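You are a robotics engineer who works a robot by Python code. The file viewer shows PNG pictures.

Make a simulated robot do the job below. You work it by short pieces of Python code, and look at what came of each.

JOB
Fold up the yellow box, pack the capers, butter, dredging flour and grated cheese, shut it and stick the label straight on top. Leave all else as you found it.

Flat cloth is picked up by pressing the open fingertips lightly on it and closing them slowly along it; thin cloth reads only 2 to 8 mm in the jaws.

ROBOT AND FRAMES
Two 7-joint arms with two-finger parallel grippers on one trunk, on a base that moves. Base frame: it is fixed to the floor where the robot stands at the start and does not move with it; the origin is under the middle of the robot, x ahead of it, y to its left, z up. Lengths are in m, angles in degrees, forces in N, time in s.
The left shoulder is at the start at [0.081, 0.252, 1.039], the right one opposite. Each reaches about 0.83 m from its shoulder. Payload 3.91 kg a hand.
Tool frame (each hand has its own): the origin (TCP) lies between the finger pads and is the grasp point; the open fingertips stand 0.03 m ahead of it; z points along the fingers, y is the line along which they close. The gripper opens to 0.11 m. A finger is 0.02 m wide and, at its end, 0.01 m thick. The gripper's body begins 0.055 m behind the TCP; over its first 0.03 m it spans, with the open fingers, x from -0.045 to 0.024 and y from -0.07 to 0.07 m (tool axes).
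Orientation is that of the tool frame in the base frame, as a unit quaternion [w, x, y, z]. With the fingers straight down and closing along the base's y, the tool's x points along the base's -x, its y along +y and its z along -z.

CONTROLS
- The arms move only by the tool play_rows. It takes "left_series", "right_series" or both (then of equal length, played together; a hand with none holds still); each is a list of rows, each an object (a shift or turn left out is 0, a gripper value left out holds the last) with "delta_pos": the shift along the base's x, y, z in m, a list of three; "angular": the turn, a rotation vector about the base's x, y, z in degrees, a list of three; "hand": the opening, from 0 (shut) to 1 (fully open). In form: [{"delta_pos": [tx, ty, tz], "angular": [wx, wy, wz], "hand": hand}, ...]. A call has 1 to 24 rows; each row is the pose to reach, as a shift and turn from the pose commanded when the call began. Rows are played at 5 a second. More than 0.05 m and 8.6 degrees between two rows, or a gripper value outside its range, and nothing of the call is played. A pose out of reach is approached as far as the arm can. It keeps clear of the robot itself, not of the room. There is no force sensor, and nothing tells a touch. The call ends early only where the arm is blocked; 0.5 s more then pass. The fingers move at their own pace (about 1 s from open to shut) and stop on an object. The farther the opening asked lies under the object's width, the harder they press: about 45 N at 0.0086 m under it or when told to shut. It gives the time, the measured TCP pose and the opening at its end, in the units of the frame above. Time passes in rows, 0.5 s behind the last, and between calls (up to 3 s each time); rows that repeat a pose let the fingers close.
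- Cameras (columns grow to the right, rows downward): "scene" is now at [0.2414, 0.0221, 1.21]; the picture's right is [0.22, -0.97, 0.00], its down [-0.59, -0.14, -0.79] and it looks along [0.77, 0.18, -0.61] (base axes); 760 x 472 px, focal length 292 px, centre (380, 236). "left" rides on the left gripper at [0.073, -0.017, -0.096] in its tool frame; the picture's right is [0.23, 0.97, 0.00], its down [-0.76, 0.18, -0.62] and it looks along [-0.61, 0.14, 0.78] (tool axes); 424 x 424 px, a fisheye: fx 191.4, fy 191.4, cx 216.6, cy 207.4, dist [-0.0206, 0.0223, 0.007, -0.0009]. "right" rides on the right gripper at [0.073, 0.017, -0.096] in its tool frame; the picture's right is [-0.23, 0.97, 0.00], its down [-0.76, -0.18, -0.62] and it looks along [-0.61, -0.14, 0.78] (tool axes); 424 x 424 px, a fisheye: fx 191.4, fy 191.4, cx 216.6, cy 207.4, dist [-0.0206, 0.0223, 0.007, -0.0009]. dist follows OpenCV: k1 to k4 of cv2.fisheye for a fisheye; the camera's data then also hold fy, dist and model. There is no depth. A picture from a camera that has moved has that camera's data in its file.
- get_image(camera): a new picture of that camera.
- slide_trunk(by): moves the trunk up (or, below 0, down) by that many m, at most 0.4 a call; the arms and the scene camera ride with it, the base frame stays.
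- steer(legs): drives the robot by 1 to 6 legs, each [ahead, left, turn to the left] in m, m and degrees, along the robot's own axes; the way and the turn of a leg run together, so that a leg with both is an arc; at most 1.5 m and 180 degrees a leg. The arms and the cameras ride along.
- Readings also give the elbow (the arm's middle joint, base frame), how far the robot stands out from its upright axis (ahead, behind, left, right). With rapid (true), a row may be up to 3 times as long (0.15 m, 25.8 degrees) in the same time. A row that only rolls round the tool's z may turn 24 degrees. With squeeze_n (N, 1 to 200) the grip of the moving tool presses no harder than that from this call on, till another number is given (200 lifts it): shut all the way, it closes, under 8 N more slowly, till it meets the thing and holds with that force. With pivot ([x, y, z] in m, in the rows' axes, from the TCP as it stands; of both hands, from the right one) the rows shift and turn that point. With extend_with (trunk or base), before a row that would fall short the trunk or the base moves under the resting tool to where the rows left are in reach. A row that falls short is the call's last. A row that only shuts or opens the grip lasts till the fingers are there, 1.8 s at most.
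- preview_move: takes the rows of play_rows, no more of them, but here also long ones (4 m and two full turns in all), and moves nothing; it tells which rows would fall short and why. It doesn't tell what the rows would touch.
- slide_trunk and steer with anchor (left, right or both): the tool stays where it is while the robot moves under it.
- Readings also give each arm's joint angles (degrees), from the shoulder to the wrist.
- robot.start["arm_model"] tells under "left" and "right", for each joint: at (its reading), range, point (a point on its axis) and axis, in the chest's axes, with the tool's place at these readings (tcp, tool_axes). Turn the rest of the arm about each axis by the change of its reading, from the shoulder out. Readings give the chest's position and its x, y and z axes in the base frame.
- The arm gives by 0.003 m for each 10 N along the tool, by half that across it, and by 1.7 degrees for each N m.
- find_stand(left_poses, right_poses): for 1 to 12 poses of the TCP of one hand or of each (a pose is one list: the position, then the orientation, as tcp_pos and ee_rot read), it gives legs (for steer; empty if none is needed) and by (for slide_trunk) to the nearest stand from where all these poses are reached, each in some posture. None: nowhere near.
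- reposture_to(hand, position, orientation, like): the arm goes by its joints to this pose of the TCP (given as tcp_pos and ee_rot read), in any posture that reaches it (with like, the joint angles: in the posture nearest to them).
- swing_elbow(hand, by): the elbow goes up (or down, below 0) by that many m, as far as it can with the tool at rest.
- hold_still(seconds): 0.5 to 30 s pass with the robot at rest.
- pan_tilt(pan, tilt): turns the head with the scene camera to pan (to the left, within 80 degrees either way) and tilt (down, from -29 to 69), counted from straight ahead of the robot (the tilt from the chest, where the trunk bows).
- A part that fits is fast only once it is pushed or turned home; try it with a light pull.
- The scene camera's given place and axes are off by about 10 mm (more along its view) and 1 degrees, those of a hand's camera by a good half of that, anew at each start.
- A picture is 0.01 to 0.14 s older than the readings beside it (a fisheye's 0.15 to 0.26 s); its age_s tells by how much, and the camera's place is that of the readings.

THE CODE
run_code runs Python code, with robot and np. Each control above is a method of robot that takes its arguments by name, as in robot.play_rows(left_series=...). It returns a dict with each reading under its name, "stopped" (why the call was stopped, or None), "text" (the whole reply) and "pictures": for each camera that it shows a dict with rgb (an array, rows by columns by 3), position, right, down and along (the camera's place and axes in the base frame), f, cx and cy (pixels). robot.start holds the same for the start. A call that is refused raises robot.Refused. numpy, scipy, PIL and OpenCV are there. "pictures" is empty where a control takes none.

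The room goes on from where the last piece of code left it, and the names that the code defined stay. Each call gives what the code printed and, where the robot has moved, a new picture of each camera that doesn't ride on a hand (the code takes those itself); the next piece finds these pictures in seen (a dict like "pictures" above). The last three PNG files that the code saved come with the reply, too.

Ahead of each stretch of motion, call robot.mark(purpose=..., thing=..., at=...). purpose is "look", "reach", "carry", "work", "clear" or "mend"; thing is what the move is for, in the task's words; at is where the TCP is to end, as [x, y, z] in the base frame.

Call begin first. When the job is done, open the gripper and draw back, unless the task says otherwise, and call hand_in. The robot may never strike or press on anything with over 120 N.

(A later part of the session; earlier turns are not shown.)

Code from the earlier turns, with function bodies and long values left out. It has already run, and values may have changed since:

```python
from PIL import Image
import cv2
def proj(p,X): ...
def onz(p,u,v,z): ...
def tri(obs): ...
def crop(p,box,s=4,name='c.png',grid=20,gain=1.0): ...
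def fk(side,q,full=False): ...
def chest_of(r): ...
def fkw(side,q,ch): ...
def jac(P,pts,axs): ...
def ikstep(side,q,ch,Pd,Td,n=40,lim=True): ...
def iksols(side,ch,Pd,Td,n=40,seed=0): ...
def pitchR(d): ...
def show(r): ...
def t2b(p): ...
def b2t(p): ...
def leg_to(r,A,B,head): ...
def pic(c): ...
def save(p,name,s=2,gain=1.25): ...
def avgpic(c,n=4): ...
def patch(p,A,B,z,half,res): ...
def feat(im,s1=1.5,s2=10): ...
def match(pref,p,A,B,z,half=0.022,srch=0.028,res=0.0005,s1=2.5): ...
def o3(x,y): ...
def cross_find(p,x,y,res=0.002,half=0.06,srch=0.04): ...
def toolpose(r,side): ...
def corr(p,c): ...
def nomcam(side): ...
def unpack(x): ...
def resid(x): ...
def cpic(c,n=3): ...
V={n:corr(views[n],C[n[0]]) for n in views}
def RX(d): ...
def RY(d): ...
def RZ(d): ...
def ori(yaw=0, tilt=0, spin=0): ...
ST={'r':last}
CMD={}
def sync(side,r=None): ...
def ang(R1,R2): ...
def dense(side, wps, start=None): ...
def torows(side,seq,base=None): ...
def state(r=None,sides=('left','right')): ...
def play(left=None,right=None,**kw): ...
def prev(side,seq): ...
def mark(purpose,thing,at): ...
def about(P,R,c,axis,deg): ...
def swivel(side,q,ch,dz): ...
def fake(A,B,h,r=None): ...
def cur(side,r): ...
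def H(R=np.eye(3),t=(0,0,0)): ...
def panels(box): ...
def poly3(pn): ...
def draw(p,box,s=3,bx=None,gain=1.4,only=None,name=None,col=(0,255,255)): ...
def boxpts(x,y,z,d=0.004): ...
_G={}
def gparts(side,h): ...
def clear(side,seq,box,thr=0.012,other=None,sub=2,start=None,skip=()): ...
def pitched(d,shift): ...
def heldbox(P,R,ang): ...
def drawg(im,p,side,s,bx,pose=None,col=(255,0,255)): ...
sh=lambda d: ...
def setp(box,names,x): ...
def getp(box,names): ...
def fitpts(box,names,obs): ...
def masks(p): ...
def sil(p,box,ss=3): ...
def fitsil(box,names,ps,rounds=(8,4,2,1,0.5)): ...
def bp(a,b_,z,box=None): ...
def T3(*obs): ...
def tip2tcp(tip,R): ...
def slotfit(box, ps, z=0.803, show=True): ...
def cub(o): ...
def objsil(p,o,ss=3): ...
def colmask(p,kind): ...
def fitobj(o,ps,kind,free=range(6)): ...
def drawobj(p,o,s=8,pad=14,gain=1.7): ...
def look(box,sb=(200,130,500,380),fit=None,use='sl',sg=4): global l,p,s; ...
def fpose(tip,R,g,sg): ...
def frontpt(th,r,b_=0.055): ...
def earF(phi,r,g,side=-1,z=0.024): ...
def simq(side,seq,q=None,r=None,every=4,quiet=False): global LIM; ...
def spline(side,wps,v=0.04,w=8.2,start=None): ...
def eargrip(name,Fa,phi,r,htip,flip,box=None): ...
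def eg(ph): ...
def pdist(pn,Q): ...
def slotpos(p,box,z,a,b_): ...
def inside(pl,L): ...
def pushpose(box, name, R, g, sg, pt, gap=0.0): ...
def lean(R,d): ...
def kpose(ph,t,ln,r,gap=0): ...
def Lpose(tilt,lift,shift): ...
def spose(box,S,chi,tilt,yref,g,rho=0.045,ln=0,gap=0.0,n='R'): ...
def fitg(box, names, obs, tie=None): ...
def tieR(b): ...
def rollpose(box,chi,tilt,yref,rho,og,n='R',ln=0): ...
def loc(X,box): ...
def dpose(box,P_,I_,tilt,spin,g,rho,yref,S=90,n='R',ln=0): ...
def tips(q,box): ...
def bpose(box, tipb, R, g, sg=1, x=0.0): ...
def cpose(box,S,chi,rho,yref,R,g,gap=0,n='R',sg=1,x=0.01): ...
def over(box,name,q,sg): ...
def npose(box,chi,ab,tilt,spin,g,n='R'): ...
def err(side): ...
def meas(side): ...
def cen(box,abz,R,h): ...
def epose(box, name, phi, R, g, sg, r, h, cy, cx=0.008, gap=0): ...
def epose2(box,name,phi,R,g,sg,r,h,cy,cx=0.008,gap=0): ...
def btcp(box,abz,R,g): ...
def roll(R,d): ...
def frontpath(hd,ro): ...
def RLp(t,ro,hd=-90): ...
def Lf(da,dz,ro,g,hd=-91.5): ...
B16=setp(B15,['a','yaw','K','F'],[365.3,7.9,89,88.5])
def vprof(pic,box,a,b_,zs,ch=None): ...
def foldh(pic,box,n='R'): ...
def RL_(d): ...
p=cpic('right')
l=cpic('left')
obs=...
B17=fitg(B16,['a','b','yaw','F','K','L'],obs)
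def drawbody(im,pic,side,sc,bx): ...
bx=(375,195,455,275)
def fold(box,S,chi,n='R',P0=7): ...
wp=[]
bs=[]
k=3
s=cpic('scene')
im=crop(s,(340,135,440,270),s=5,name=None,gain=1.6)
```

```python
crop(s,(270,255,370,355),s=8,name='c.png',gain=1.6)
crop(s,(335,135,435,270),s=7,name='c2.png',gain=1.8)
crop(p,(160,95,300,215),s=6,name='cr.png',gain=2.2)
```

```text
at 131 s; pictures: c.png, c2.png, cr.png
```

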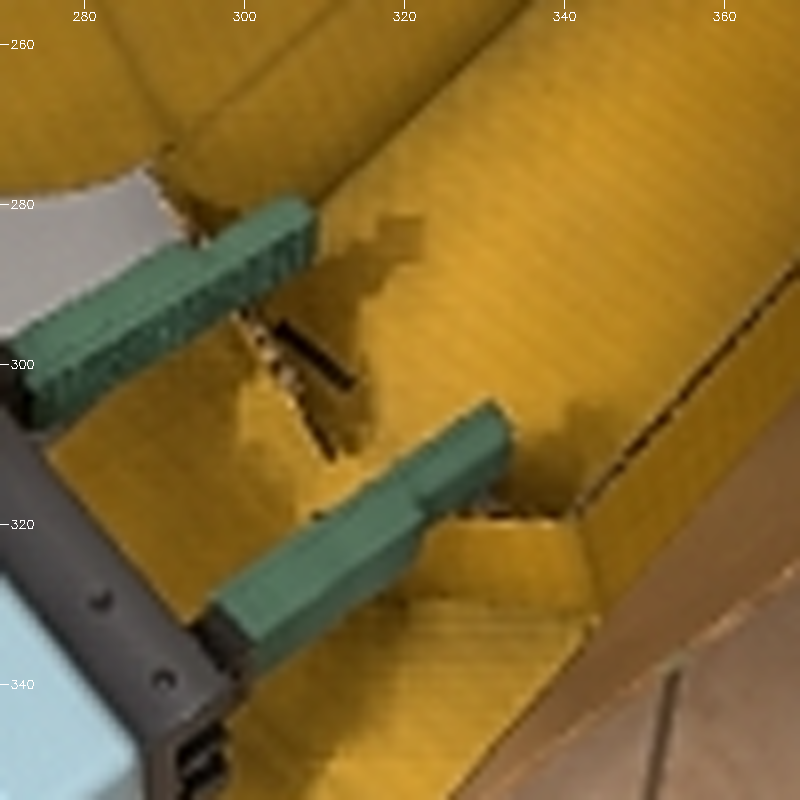

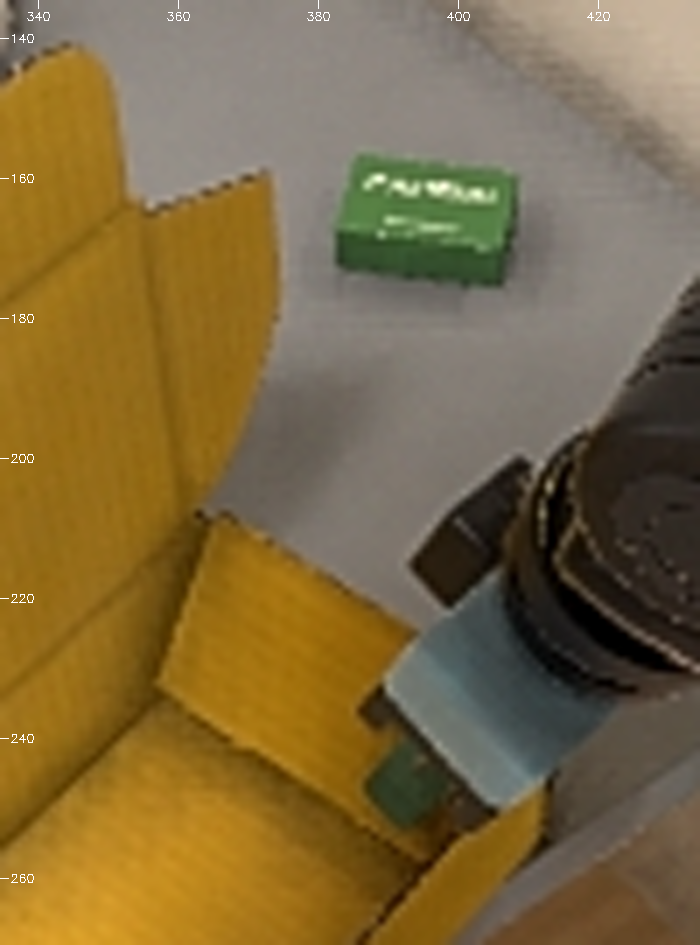

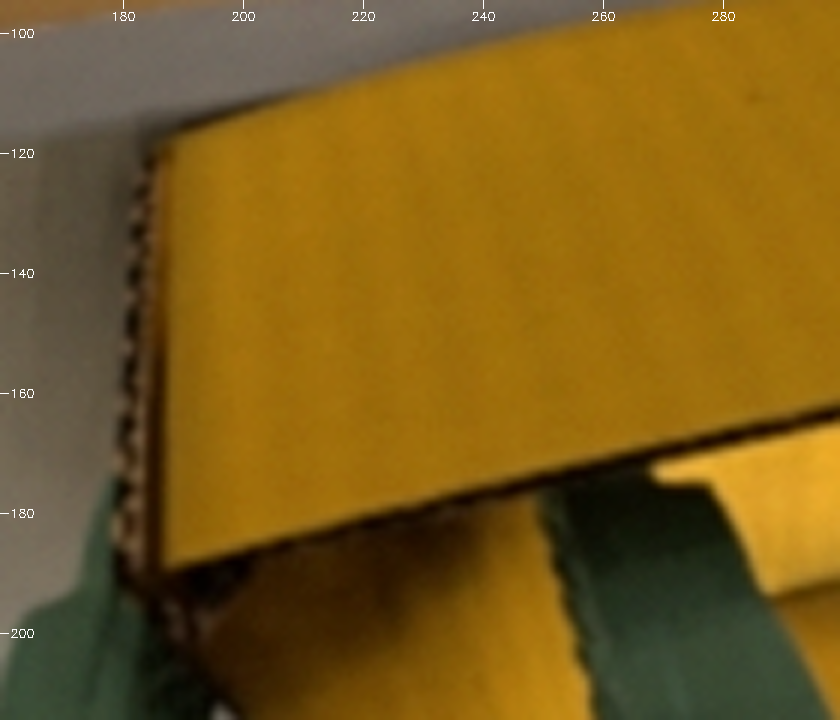

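```python
obs=[(s,'F',(0.065,-0.113,0),(340.3,319.7)),(s,'F',(0,-0.113,0),(344,331.3)),(s,'K',(0.065,0.113,0),(288,275)),(s,'L',(0.131,-0.105,0),(354,164)),(s,'DR',(0.057,0.106,0),(373,159)),
(s,'base',(0.0355,0.1105,0.0015),(308.8,299)),(s,'IR',(0.064,0.063,0),(357,232)),(s,'F',(0,0.113,0),(412.3,254.7)),(s,'K',(0.065,-0.113,0),(363,208.3)),
(p,'base',(-0.068,-0.1155,0),(184.5,119.5)),(p,'F',(0.065,0.113,0),(185,190.5))]
B18=fitg(setp(fold(B17,90,146),['a','yaw'],[379,14]),['a','b','yaw','F','K','L','IR'],obs)
Y=B18['yaw']; print(tips(meas('right'),B18),tips(meas('left'),B18))
draw(s,B18,s=4,bx=(220,130,480,390),name='c.png')
# release: inner finger's tip in box coordinates
pl=[((-37,-80,40),24,-4,0,.05),((-37,-76,52),26,-2,3,.062),((-35,-78,68),28,0,6,.075),((-30,-92,88),31,0,10,.078),((-15,-112,104),35,0,14,.07),((8,-132,106),38,0,17,.055),((30,-146,98),40,0,20,.042)]
wp=[bpose(B18,t_,lean(ori(Y+dy,tl,0),ln),g) for t_,tl,dy,ln,g in pl]
for q in wp: print(np.round(q[0],3),tips(q,B18))
simq('right',wp,every=1); clear('right',wp[3:],setp(B18,['SR','PR','IR'],[49,25,73]),thr=0.015,sub=2,start=wp[3])
```

```text
{'a': 379.0, 'b': -453.7, 'yaw': 14.0, 'F': 89.3, 'K': 86.9, 'L': -0.1, 'IR': 110.4} res [ 1.2 -1.5  0.7 -0.4  0.   0.4  0.2 -1.4  0.3 -0.2 -0.5  0.3 -0.  -0.1 -1.7 -0.4 -0.1 -0.5 -0.2 -0.3  0.7 -0.4]
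[array([-34., -82.,  37.]), array([ -38., -119.,   37.])] [array([-35., 109.,  64.]), array([ 25., 102.,  67.])]
[ 0.355 -0.567  0.869] [array([-37., -80.,  40.]), array([ -40., -130.,   40.])]
[ 0.355 -0.571  0.879] [array([-37., -76.,  52.]), array([ -39., -138.,   49.])]
[ 0.36  -0.58   0.892] [array([-35., -78.,  68.]), array([ -35., -153.,   60.])]
[ 0.368 -0.596  0.908] [array([-30., -92.,  88.]), array([ -30., -169.,   74.])]
[ 0.385 -0.609  0.921] [array([ -15., -112.,  104.]), array([ -15., -180.,   87.])]
[ 0.409 -0.617  0.922] [array([   8., -132.,  106.]), array([   8., -185.,   90.])]
[ 0.431 -0.62   0.914] [array([  30., -146.,   98.]), array([  30., -185.,   84.])]
0 [ 0.355 -0.567  0.869] [ 42.  35. -29. 111.  39. -87.  12.] elbow [-0.   -0.67  0.96] wrist [ 0.28 -0.58  1.04] 
1 [ 0.355 -0.571  0.879] [ 41.  36. -26. 111.  44. -85.   9.] elbow [-0.01 -0.68  0.96] wrist [ 0.28 -0.6   1.05] 
2 [ 0.36  -0.58   0.892] [ 42.  37. -24. 110.  49. -84.   6.] elbow [-0.01 -0.69  0.96] wrist [ 0.28 -0.62  1.06] 
3 [ 0.368 -0.596  0.908] [ 42.  38. -20. 108.  55. -82.   3.] elbow [-0.01 -0.69  0.97] wrist [ 0.28 -0.65  1.07] 
4 [ 0.385 -0.609  0.921] [ 43.  37. -17. 104.  60. -79.   0.] elbow [-0.   -0.69  0.97] wrist [ 0.29 -0.67  1.07] 
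5 [ 0.409 -0.617  0.922] [ 46.  35. -16.  98.  62. -76.  -3.] elbow [ 0.01 -0.68  0.97] wrist [ 0.31 -0.69  1.07] 
6 [ 0.431 -0.62   0.914] [ 48.  32. -16.  91.  64. -74.  -6.] elbow [ 0.03 -0.68  0.97] wrist [ 0.33 -0.7   1.05] 
elbow most right -0.692
0 [ 0.368 -0.596  0.908] f+:IR 13 f-:PR 13 f-:IR 13
1 [ 0.385 -0.609  0.921] f+:IR 4
2 [ 0.409 -0.617  0.922] f+:IR 10
at 131 s; pictures: c.png
```

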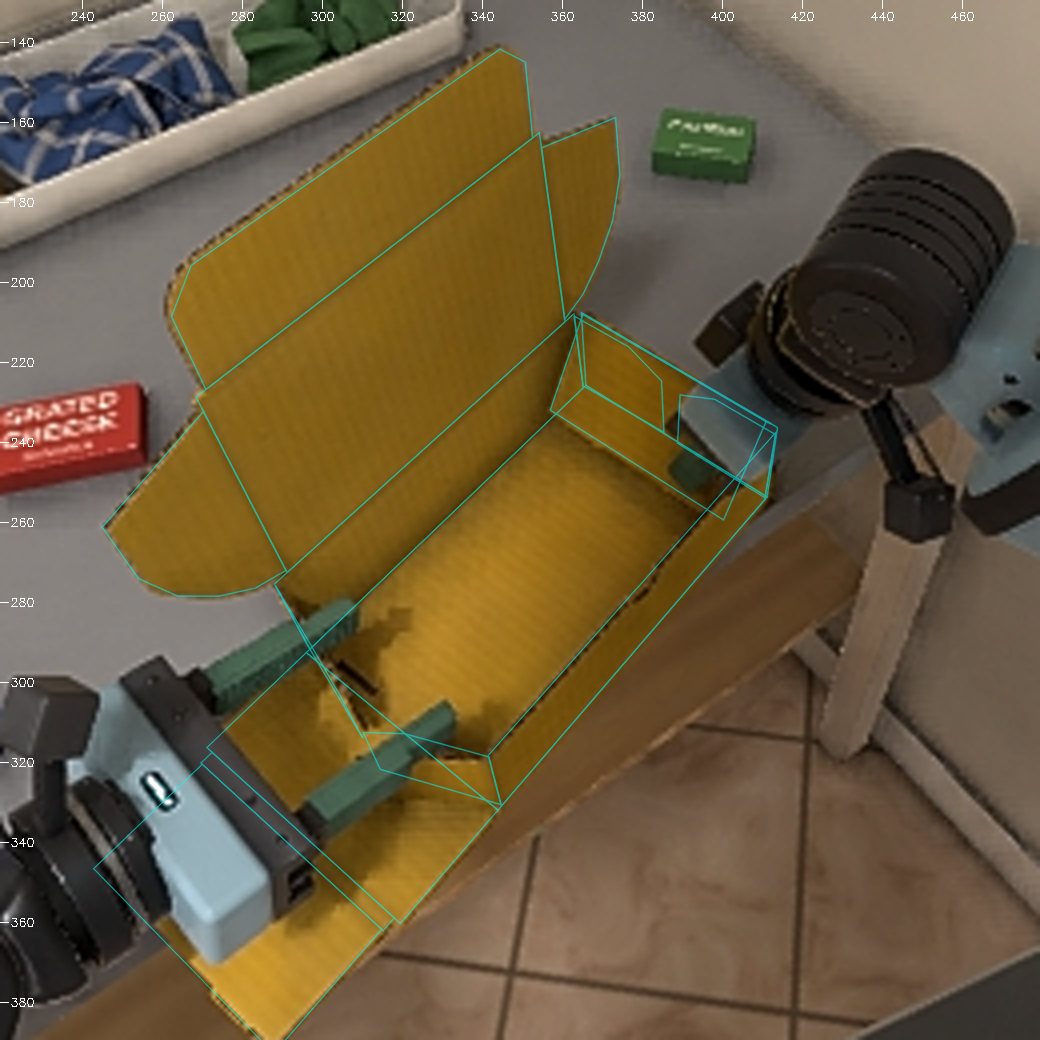

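```python
pl=[((-37,-80,40),24,-4,0,.05),((-37,-76,52),26,-2,3,.062),((-36,-78,68),28,0,6,.075),((-34,-90,90),31,0,10,.078),((-18,-108,110),35,0,14,.07),((8,-130,112),38,0,17,.055),((31,-144,102),40,0,20,.042)]
wp=[bpose(B18,t_,lean(ori(Y+dy,tl,0),ln),g) for t_,tl,dy,ln,g in pl]
PL_,RL0,hL=CMD['left']; Lq=(PL_+RL0[:,1]*0.0017+np.array([0,0,-0.0005]),roll(RL0,-0.8),hL-0.0034/0.11)
print(tips(CMD['left'],B18),tips(Lq,B18))
mark('mend','yellow box: grip the right fold deeper',wp[-1][0])
r=play(right=wp,left=[Lq]*len(wp))
B19=setp(B18,['SR','PR','IR','K','FR','KR'],[49,25,73,89,75,80])
look(B19,sb=(320,160,470,300),sg=7)
```

```text
[array([-37., 110.,  57.]), array([ 23., 102.,  60.])] [array([-37., 109.,  57.]), array([ 20., 102.,  59.])]
left tcp [ 0.3432 -0.3243  0.8734] err mm [2.2 0.2 6.3] deg [-0.6 -0.5  0.2] gap 0.058 q [30.8, 27.9, -44.7, 109.5, 68.4, -28.1, 136.0] elbow [0.171 0.127 0.909]
right tcp [ 0.4325 -0.6177  0.9169] err mm [ 0.6 -0.4 -1. ] deg [-0.1 -0.2  0.2] gap 0.0484 q [48.2, 32.2, -16.1, 91.0, 64.2, -74.4, -6.3] elbow [ 0.032 -0.676  0.967]
t 133.5 stopped None out [0.615, 0.28, 0.465, 0.496] chest [-0.032 -0.219  1.211]
at 134 s; pictures: scene, c.png, cl.png, cr.png
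```

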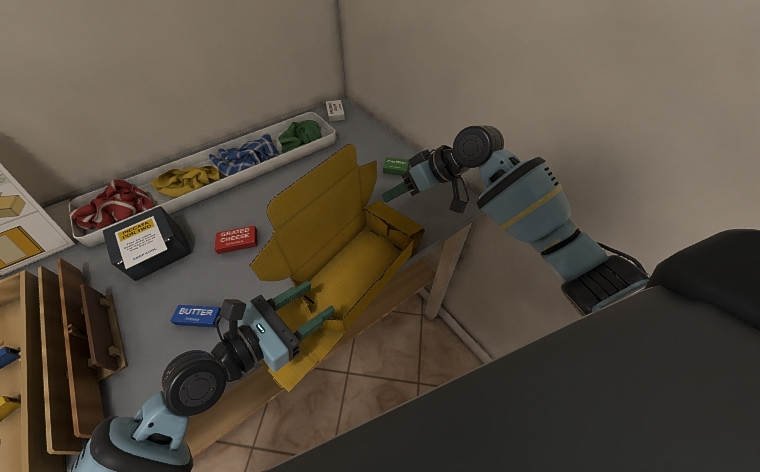

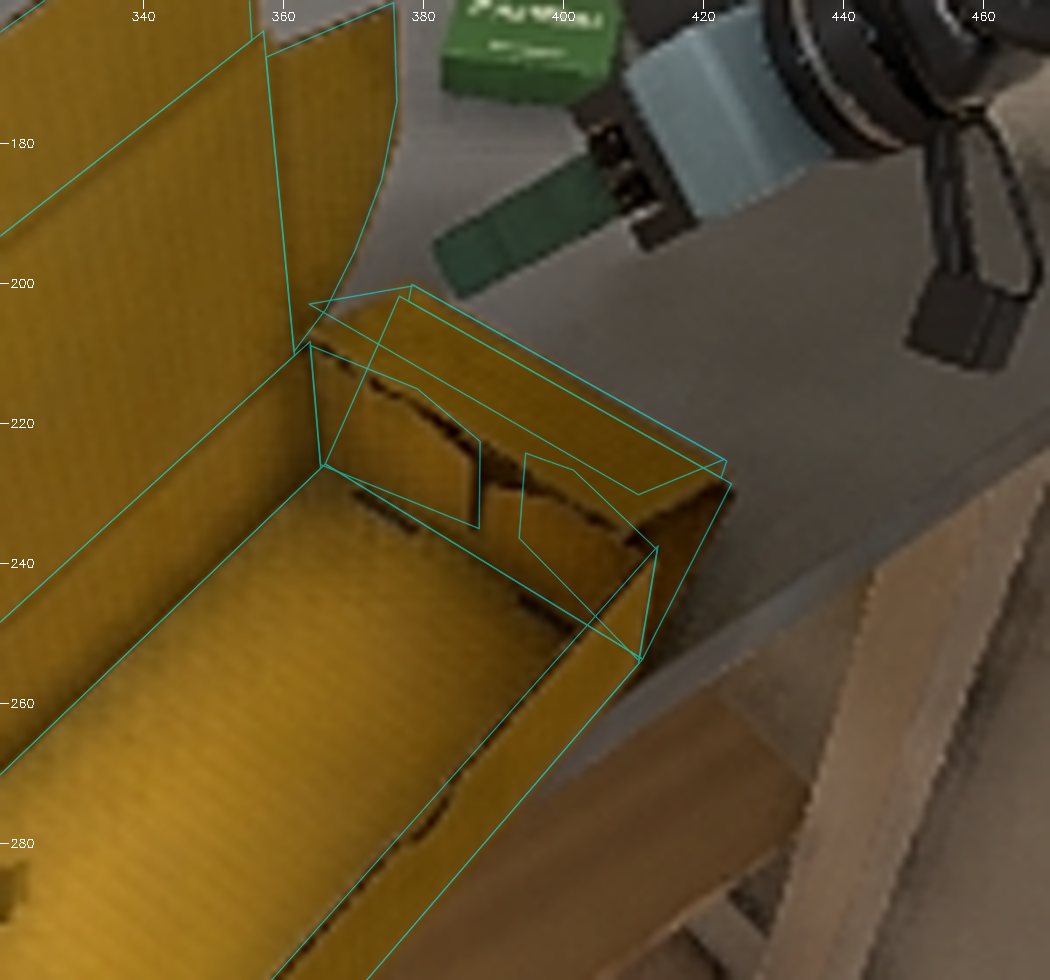

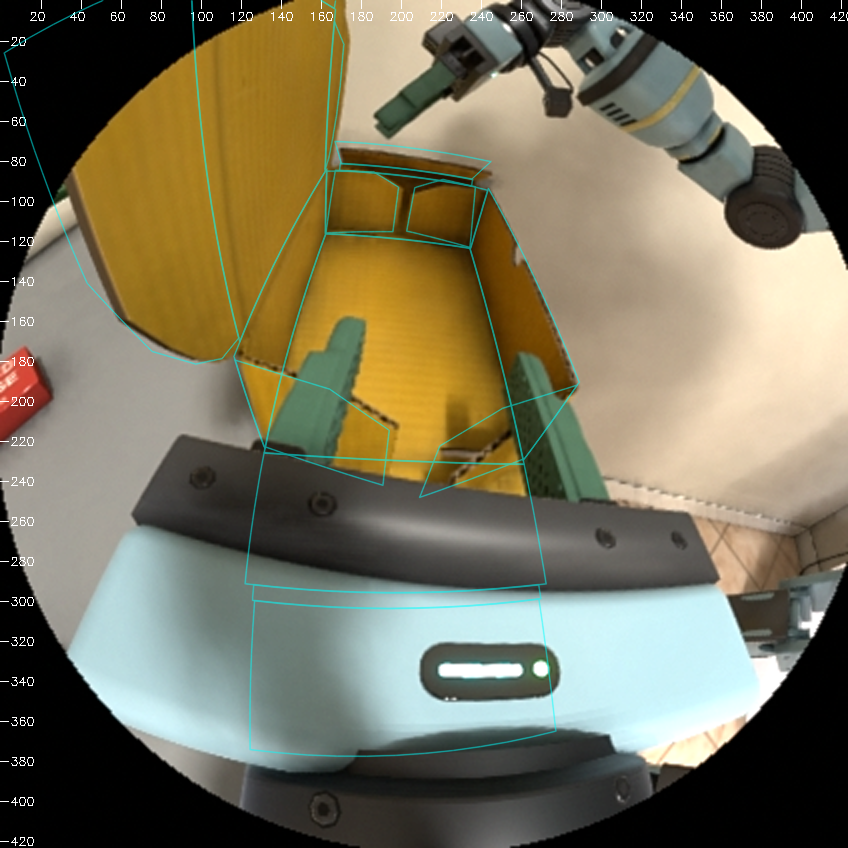

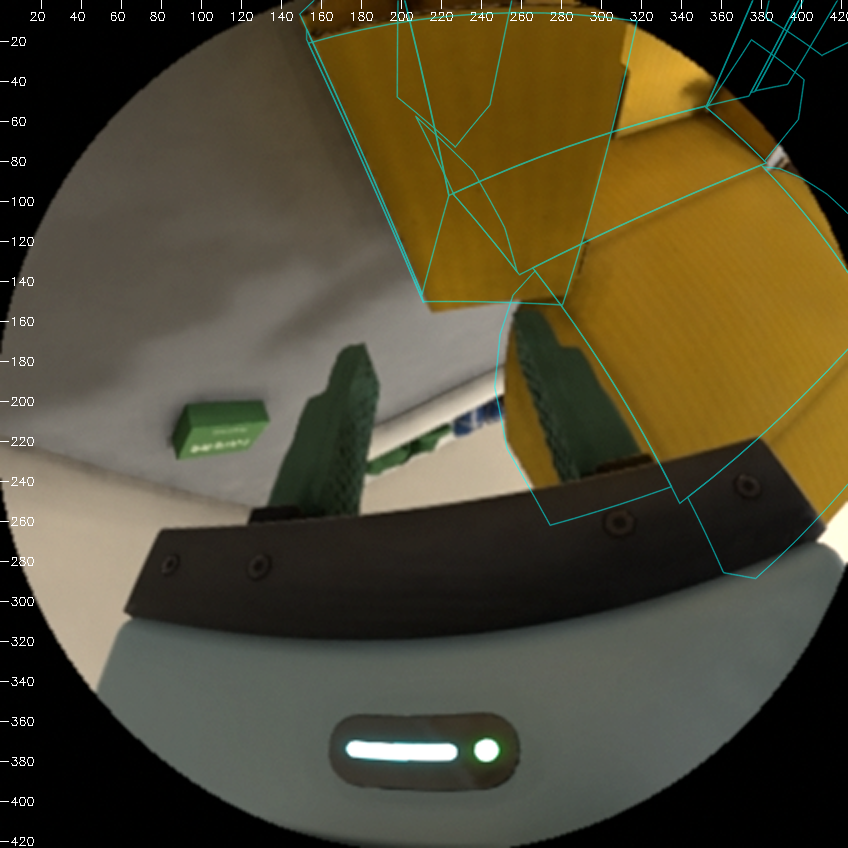

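```python
V['cap_r']=p; V['cap_s']=s
obs=[(s,'SR',(0.066,-0.068,0),(424.5,229.5)),(s,'IR',(0.064,-0.063,0),(411,235)),(s,'IR',(0.064,0.063,0),(364,207.5)),(s,'base',(0.0355,-0.1105,0.0015),(374.6,232.7)),(s,'F',(0,0.113,0),(411.8,253.8)),(s,'F',(0.065,0.113,0),(413,238))]
Q,c=slotpos(s,B18,0.803,0.0355,0.1105); obs.append((s,'base',(0.0355,0.1105,0.0015),proj(s,t2b(Q))[0])); print(c)
B19=fitg(setp(B19,['IR'],[85]),['a','b','yaw','SR','IR'],obs); Y=B19['yaw']
def npose(box,chi,ab,tilt,spin,g,n='R',ln=0):
    sg=1 if n=='R' else -1; b=fold(box,90,chi,n); R=lean(ori(Y,tilt,spin),ln*sg); lo,hi=-10,90
    for it in range(16):
        z=(lo+hi)/2; q=bpose(box,(ab[0],ab[1],z),R,g,sg=-sg)
        if over(b,'I'+n,q,sg)>0: lo=z
        else: hi=z
    return q,b
wp=[];bs=[]
for b_,z,ln,g,S in [(-174,70,22,.075,49),(-168,45,22,.09,49),(-153,45,22,.088,52),(-139,51,22,.08,66),(-127,55,21,.066,80),(-118,55,19,.054,90)]:
    wp.append(bpose(B19,(33,b_,z),lean(ori(Y,40,0),ln),g,sg=-1)); bs.append(setp(B19,['SR'],[S]))
for chi,ln,g in [(122,15,.048),(135,10,.043),(148,6,.035),(159,3,.027),(168,1,.019)]:
    q,b=npose(B19,chi,(33,-117.8),40,0,g,ln=ln); wp.append(q); bs.append(b)
for q in wp: print(np.round(q[0],3),tips(q,B19),'palm edge',np.round(loc(q[0]+q[1]@np.array([.024,0,-.055]),B19)*1e3))
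simq('right',wp,every=2); clear('right',wp,bs,thr=0.01,sub=1,skip=('FR','KR'))
```

```text
0.5304577
{'a': 377.9, 'b': -453.9, 'yaw': 14.2, 'SR': 43.3, 'IR': 88.9} res [ 0.6 -0.9 -0.6 -0.3  0.1  0.2  0.5  0.4 -0.9  0.6  0.8 -0.4 -0.5  0.2]
[ 0.427 -0.594  0.907] [array([  33., -104.,   98.]), array([  33., -174.,   70.])] palm edge [ -40. -158.  130.]
[ 0.424 -0.581  0.885] [array([ 33., -85.,  79.]), array([  33., -168.,   45.])] palm edge [ -40. -145.  108.]
[ 0.421 -0.568  0.884] [array([ 33., -71.,  78.]), array([  33., -153.,   45.])] palm edge [ -40. -131.  108.]
[ 0.418 -0.558  0.889] [array([ 33., -65.,  81.]), array([  33., -139.,   51.])] palm edge [ -40. -121.  112.]
[ 0.417 -0.552  0.89 ] [array([ 33., -65.,  79.]), array([  33., -127.,   55.])] palm edge [ -40. -114.  113.]
[ 0.416 -0.547  0.887] [array([ 33., -67.,  73.]), array([  33., -118.,   55.])] palm edge [ -40. -109.  111.]
[ 0.416 -0.548  0.87 ] [array([ 33., -71.,  53.]), array([  33., -118.,   40.])] palm edge [ -40. -107.   94.]
[ 0.416 -0.548  0.862] [array([ 33., -75.,  42.]), array([  33., -118.,   34.])] palm edge [ -40. -105.   87.]
[ 0.416 -0.55   0.856] [array([ 33., -83.,  34.]), array([  33., -118.,   30.])] palm edge [ -40. -106.   81.]
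[ 0.417 -0.553  0.852] [array([ 33., -91.,  28.]), array([  33., -118.,   26.])] palm edge [ -40. -107.   77.]
[ 0.418 -0.556  0.852] [array([ 33., -99.,  28.]), array([  33., -118.,   27.])] palm edge [ -40. -109.   77.]
1 [ 0.424 -0.581  0.885] [ 44.  30. -18.  93.  62. -71.  -4.] elbow [ 0.02 -0.66  0.95] wrist [ 0.32 -0.66  1.02] 
3 [ 0.418 -0.558  0.889] [ 42.  29. -19.  97.  59. -71.  -0.] elbow [ 0.02 -0.65  0.94] wrist [ 0.31 -0.64  1.02] 
5 [ 0.416 -0.547  0.887] [ 42.  29. -20. 100.  55. -71.   1.] elbow [ 0.01 -0.65  0.94] wrist [ 0.31 -0.62  1.02] 
7 [ 0.416 -0.548  0.862] [ 40.  29. -24. 101.  46. -68.   1.] elbow [ 0.01 -0.65  0.94] wrist [ 0.3  -0.6   1.01] 
9 [ 0.417 -0.553  0.852] [ 40.  29. -26. 101.  38. -66.   0.] elbow [ 0.   -0.65  0.93] wrist [ 0.3  -0.59  1.  ] 
10 [ 0.418 -0.556  0.852] [ 40.  29. -26. 102.  37. -66.   0.] elbow [ 0.   -0.65  0.94] wrist [ 0.3  -0.59  1.  ] 
elbow most right -0.666
1 [ 0.424 -0.581  0.885] f-:SR 9 f-:PR 9 f-:IR 10
2 [ 0.421 -0.568  0.884] f-:SR -1 f-:PR -1 f-:IR -1
3 [ 0.418 -0.558  0.889] f-:SR -1 f-:PR -1 f-:IR 2
4 [ 0.417 -0.552  0.89 ] f-:SR -1 f-:PR 2 f-:IR 6
5 [ 0.416 -0.547  0.887] f-:SR -1 f-:PR 4 f-:IR 9
6 [ 0.416 -0.548  0.87 ] f+:IR -1 f-:SR -1 f-:PR 7
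7 [ 0.416 -0.548  0.862] f+:IR -1 f-:SR -0 f-:PR 6
8 [ 0.416 -0.55   0.856] body:PR 8 body:IR 8 f+:IR -1 f-:SR 0 f-:PR 5 f-:IR 9
9 [ 0.417 -0.553  0.852] body:SR 9 body:PR 4 body:IR 4 f+:IR -0 f-:SR 0 f-:PR 3 f-:IR 8
10 [ 0.418 -0.556  0.852] body:SR 10 body:PR 5 body:IR 5 f+:PR 9 f+:IR -0 f-:SR 1 f-:PR 1 f-:IR 7
at 134 s; pictures: none, as the robot has not moved
```

```python
for i,(b_,z,ln,g) in enumerate([(-180,70,22,.07),(-175,43,22,.09),(-158,42,22,.09),(-143,49,22,.082),(-129,54,21,.068),(-118.5,55,19,.055)]):
    wp[i]=bpose(B19,(33,b_,z),lean(ori(Y,40,0),ln),g,sg=-1)
mark('work','yellow box: roll the right inner wall',wp[-1][0])
r=play(right=wp[:8],squeeze_n=200); k=7
if np.linalg.norm(err('right'))<3.5: r=play(right=wp[8:]); k=10
state()
look(bs[k],sb=(320,160,470,300),sg=7)
im=draw(p,bs[k],s=4,bx=(120,40,370,280),gain=2.1); Image.fromarray(im).save('cr.png')
```

```text
right tcp [ 0.418  -0.5513  0.8685] err mm [ 2.2 -3.2  6.1] deg [ 0.1 -1.2  0.4] gap 0.0618 q [40.4, 29.1, -23.3, 101.2, 46.4, -67.3, 0.0] elbow [ 0.008 -0.65   0.937]
t 135.8 stopped None out [0.587, 0.28, 0.465, 0.48] chest [-0.033 -0.219  1.211]
left tcp [ 0.3435 -0.3241  0.8736] err mm [2.5 0.3 6.5] deg [-0.6 -0.1  0.4] gap 0.058 q [30.9, 27.9, -44.7, 109.4, 68.8, -28.1, 136.0] elbow [0.171 0.127 0.909]
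right tcp [ 0.418  -0.5513  0.8685] err mm [ 2.2 -3.2  6.1] deg [ 0.1 -1.2  0.4] gap 0.0618 q [40.4, 29.1, -23.3, 101.2, 46.4, -67.3, 0.0] elbow [ 0.008 -0.65   0.937]
t 135.8 stopped None out [0.587, 0.28, 0.465, 0.48] chest [-0.033 -0.219  1.211]
at 136 s; pictures: scene, c.png, cl.png, cr.png
```

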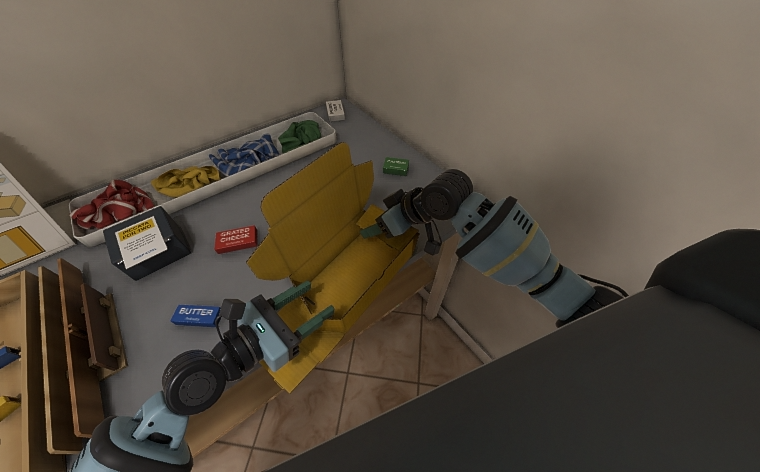

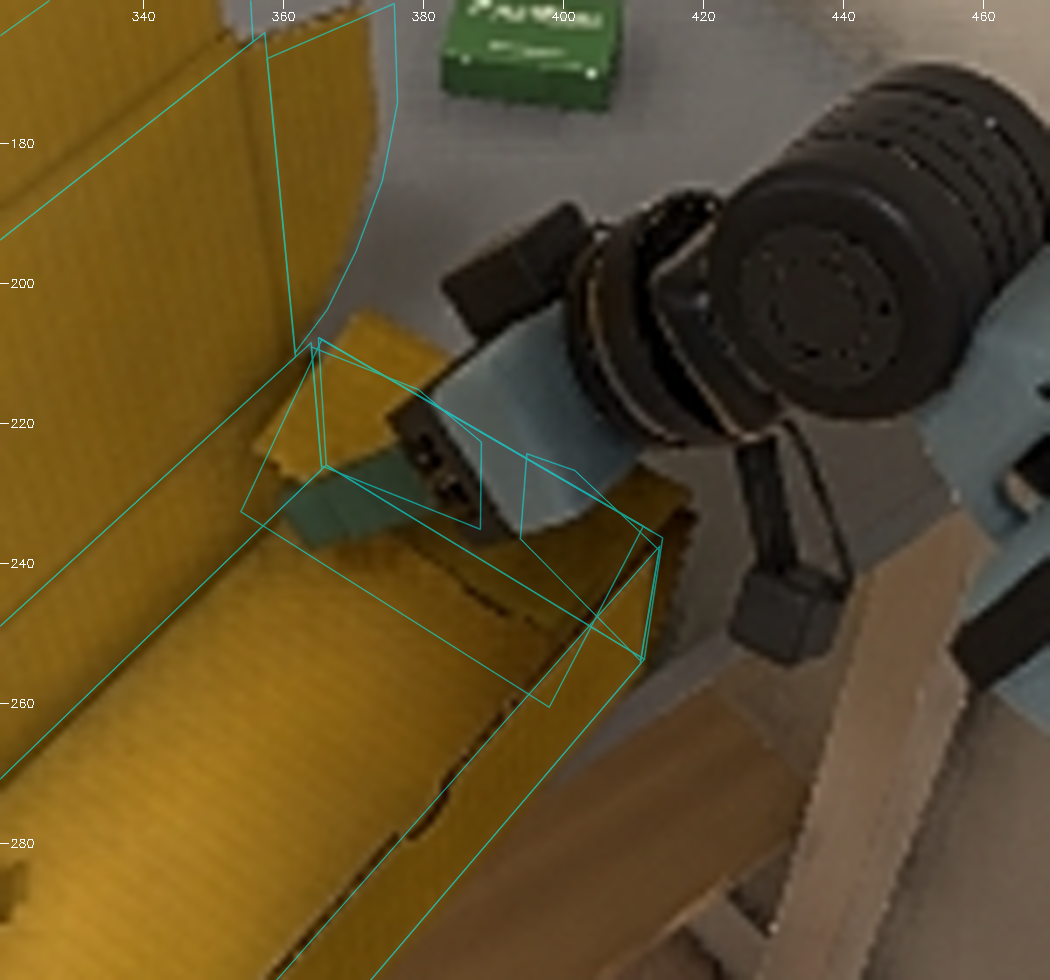

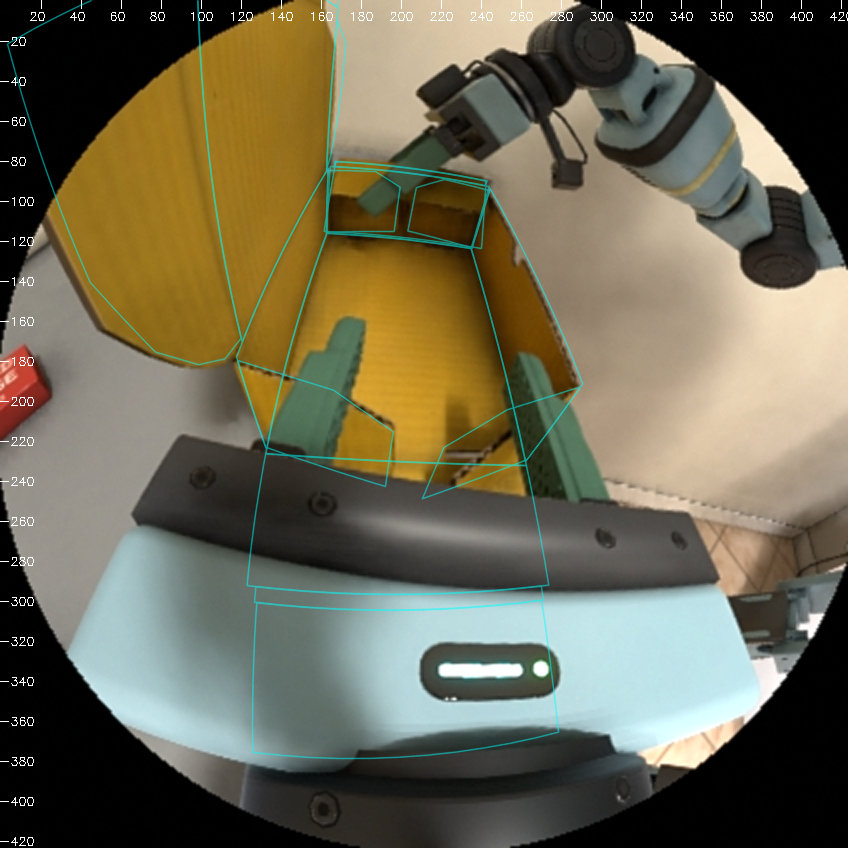

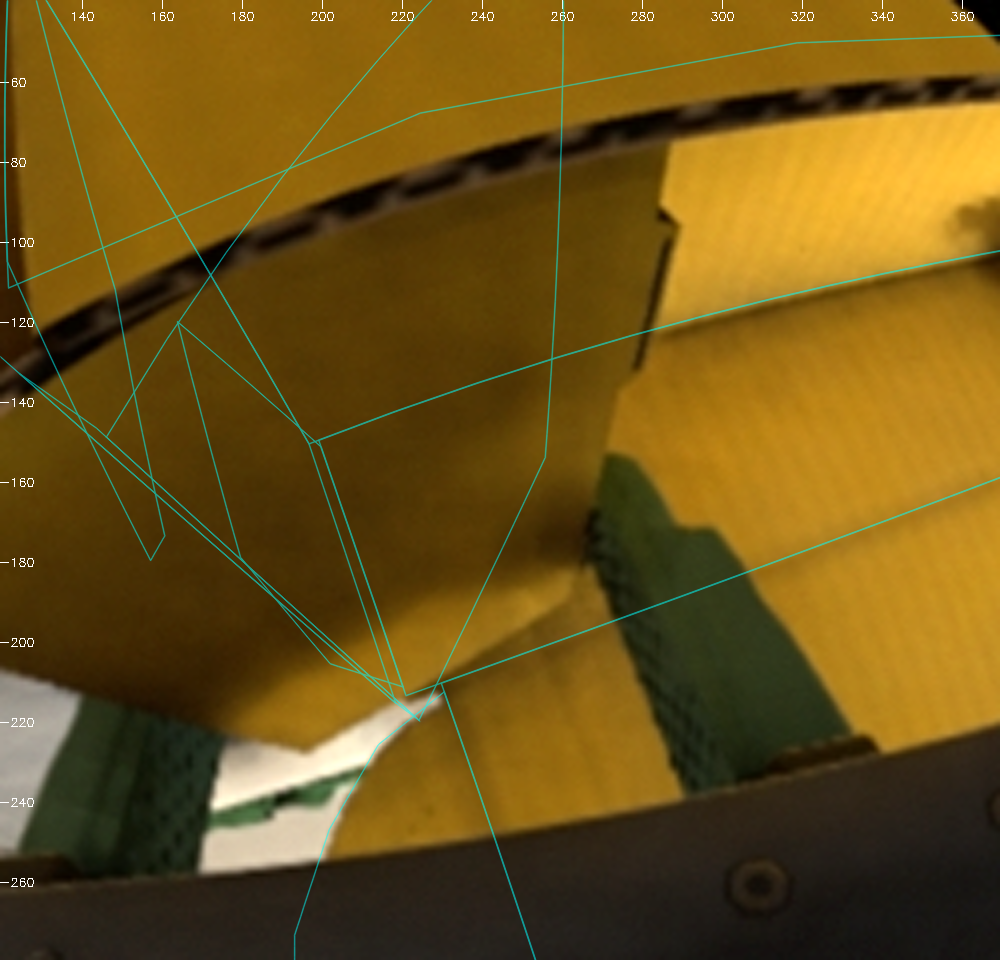

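```python
obs=[(s,'SR',(0.066,-0.068,0),(418.5,232.5)),(s,'IR',(0,0.063,0),(370.5,204.5)),(s,'IR',(0.064,0.063,0),(355.5,223.5)),(s,'F',(0,0.113,0),(411.8,253.8)),(s,'F',(0.065,0.113,0),(413,238))]
B20=fitg(setp(B19,['SR','PR','IR'],[72,30,95]),['SR','IR'],obs)
t=tips(meas('right'),B19); print(t)
ob,oz=t[1][1],t[1][2]
wp=[bpose(B19,(33,b_,z),lean(ori(Y,40,0),ln),g,sg=-1) for b_,z,ln,g in [(ob-1,oz,11,.070),(ob-2,oz+1,16,.075),(ob-1,oz+2,21,.076),(ob+2,oz+3,25,.075),(-123,45,25,.072),(-118.5,46,25,.066),(-118.5,46,25,.056),(-118.5,46,24,.048),(-118.5,46,24,.048)]]
for q in wp: print(tips(q,B19))
simq('right',wp,every=4)
mark('mend','yellow box: inner finger back on top of the right inner wall',wp[-1][0])
r=play(right=wp)
look(fold(B19,90,114),sb=(320,160,470,300),sg=7)
```

```text
{'SR': 74.5, 'IR': 89.5} res [ 0.  -0.7  0.4 -1.1 -1.7  0.5 -0.9  0.5  0.7 -0.5]
[array([ 34., -70.,  50.]), array([  35., -131.,   40.])]
[array([ 33., -63.,  53.]), array([  33., -132.,   40.])]
[array([ 33., -61.,  62.]), array([  33., -133.,   41.])]
[array([ 33., -61.,  69.]), array([  33., -132.,   42.])]
[array([ 33., -61.,  75.]), array([  33., -129.,   43.])]
[array([ 33., -58.,  75.]), array([  33., -123.,   45.])]
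[array([ 33., -59.,  74.]), array([  33., -118.,   46.])]
[array([ 33., -68.,  70.]), array([  33., -118.,   46.])]
[array([ 33., -75.,  66.]), array([  33., -118.,   46.])]
[array([ 33., -75.,  66.]), array([  33., -118.,   46.])]
3 [ 0.417 -0.552  0.881] [ 42.  28. -18.  96.  61. -70.  -1.] elbow [ 0.01 -0.65  0.94] wrist [ 0.31 -0.64  1.01] 
7 [ 0.417 -0.553  0.878] [ 42.  28. -19.  96.  61. -70.  -1.] elbow [ 0.01 -0.65  0.94] wrist [ 0.31 -0.64  1.01] 
8 [ 0.417 -0.553  0.878] [ 42.  28. -19.  96.  61. -70.  -1.] elbow [ 0.01 -0.65  0.94] wrist [ 0.31 -0.64  1.01] 
elbow most right -0.649
right tcp [ 0.4191 -0.5544  0.8756] err mm [ 1.9 -1.2 -2.7] deg [ 0.1 -0.2 -0.1] gap 0.0628 q [41.4, 28.5, -18.7, 96.1, 60.6, -69.8, -1.1] elbow [ 0.015 -0.651  0.94 ]
t 138.4 stopped None out [0.584, 0.28, 0.465, 0.477] chest [-0.032 -0.219  1.211]
at 138 s; pictures: scene, c.png, cl.png, cr.png
```

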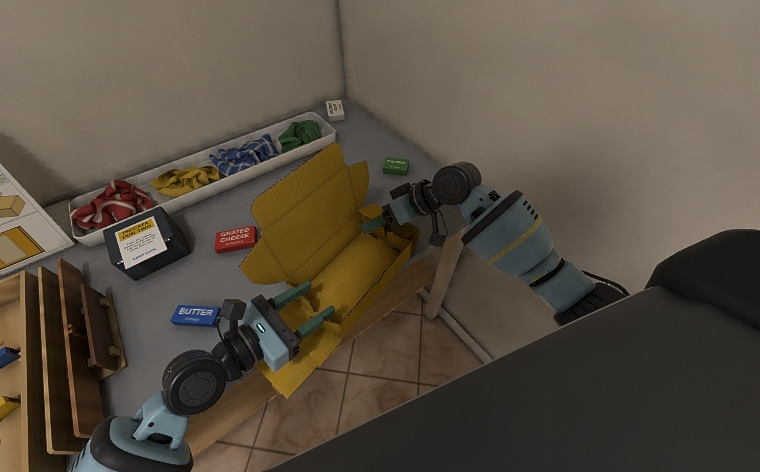

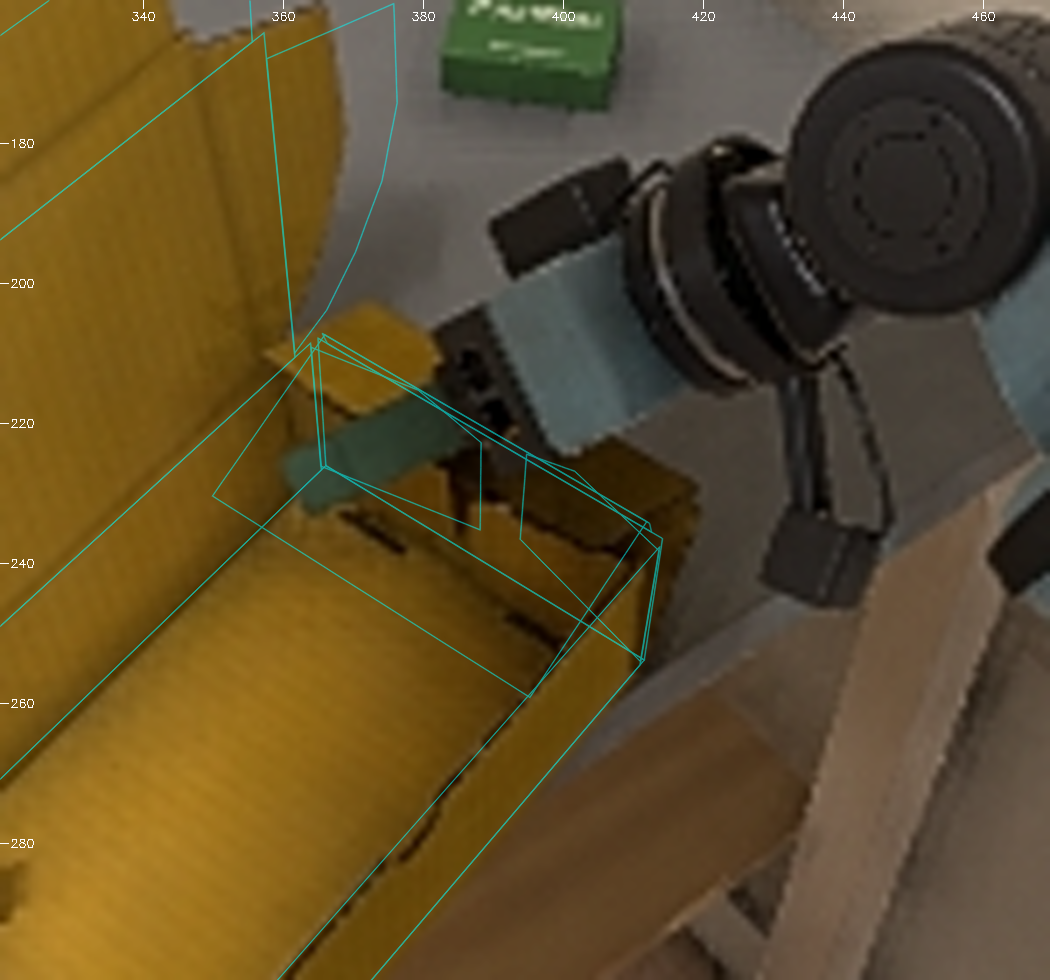

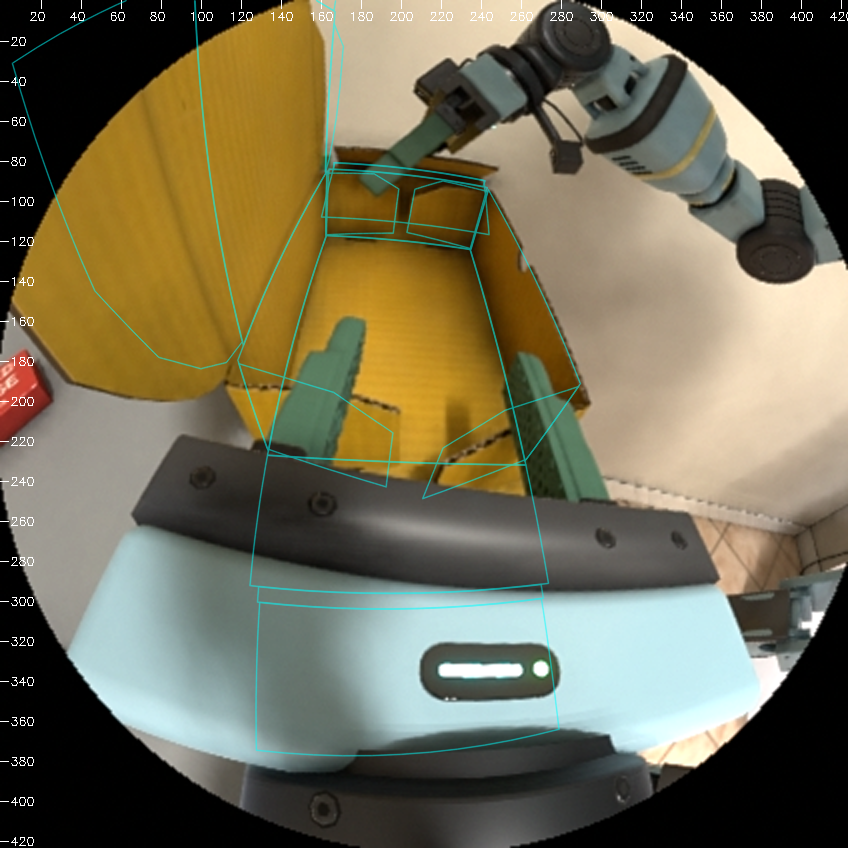

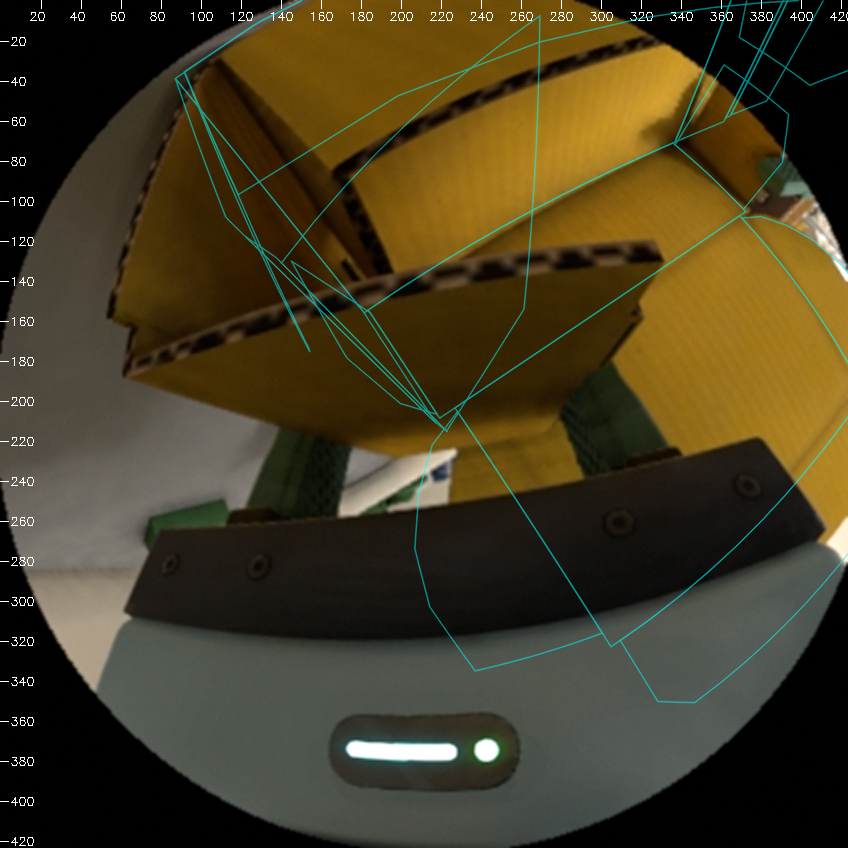

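```python
V['pin_r']=p; V['pin_s']=s; V['pin_l']=l
crop(p,(40,15,345,240),s=3,name='cr.png',gain=2.2)
crop(s,(265,255,365,355),s=8,name='c.png',gain=1.6)
crop(s,(330,135,430,270),s=7,name='c2.png',gain=1.9)
state()
```

```text
left tcp [ 0.3439 -0.3251  0.8736] err mm [ 2.9 -0.6  6.5] deg [-0.6 -0.6  0.1] gap 0.0577 q [30.9, 27.9, -44.8, 109.5, 68.4, -28.1, 135.9] elbow [0.171 0.127 0.909]
right tcp [ 0.4191 -0.5544  0.8756] err mm [ 1.9 -1.2 -2.7] deg [ 0.1 -0.2 -0.1] gap 0.0628 q [41.4, 28.5, -18.7, 96.1, 60.6, -69.8, -1.1] elbow [ 0.015 -0.651  0.94 ]
t 138.4 stopped None out [0.584, 0.28, 0.465, 0.477] chest [-0.032 -0.219  1.211]
at 138 s; pictures: cr.png, c.png, c2.png
```

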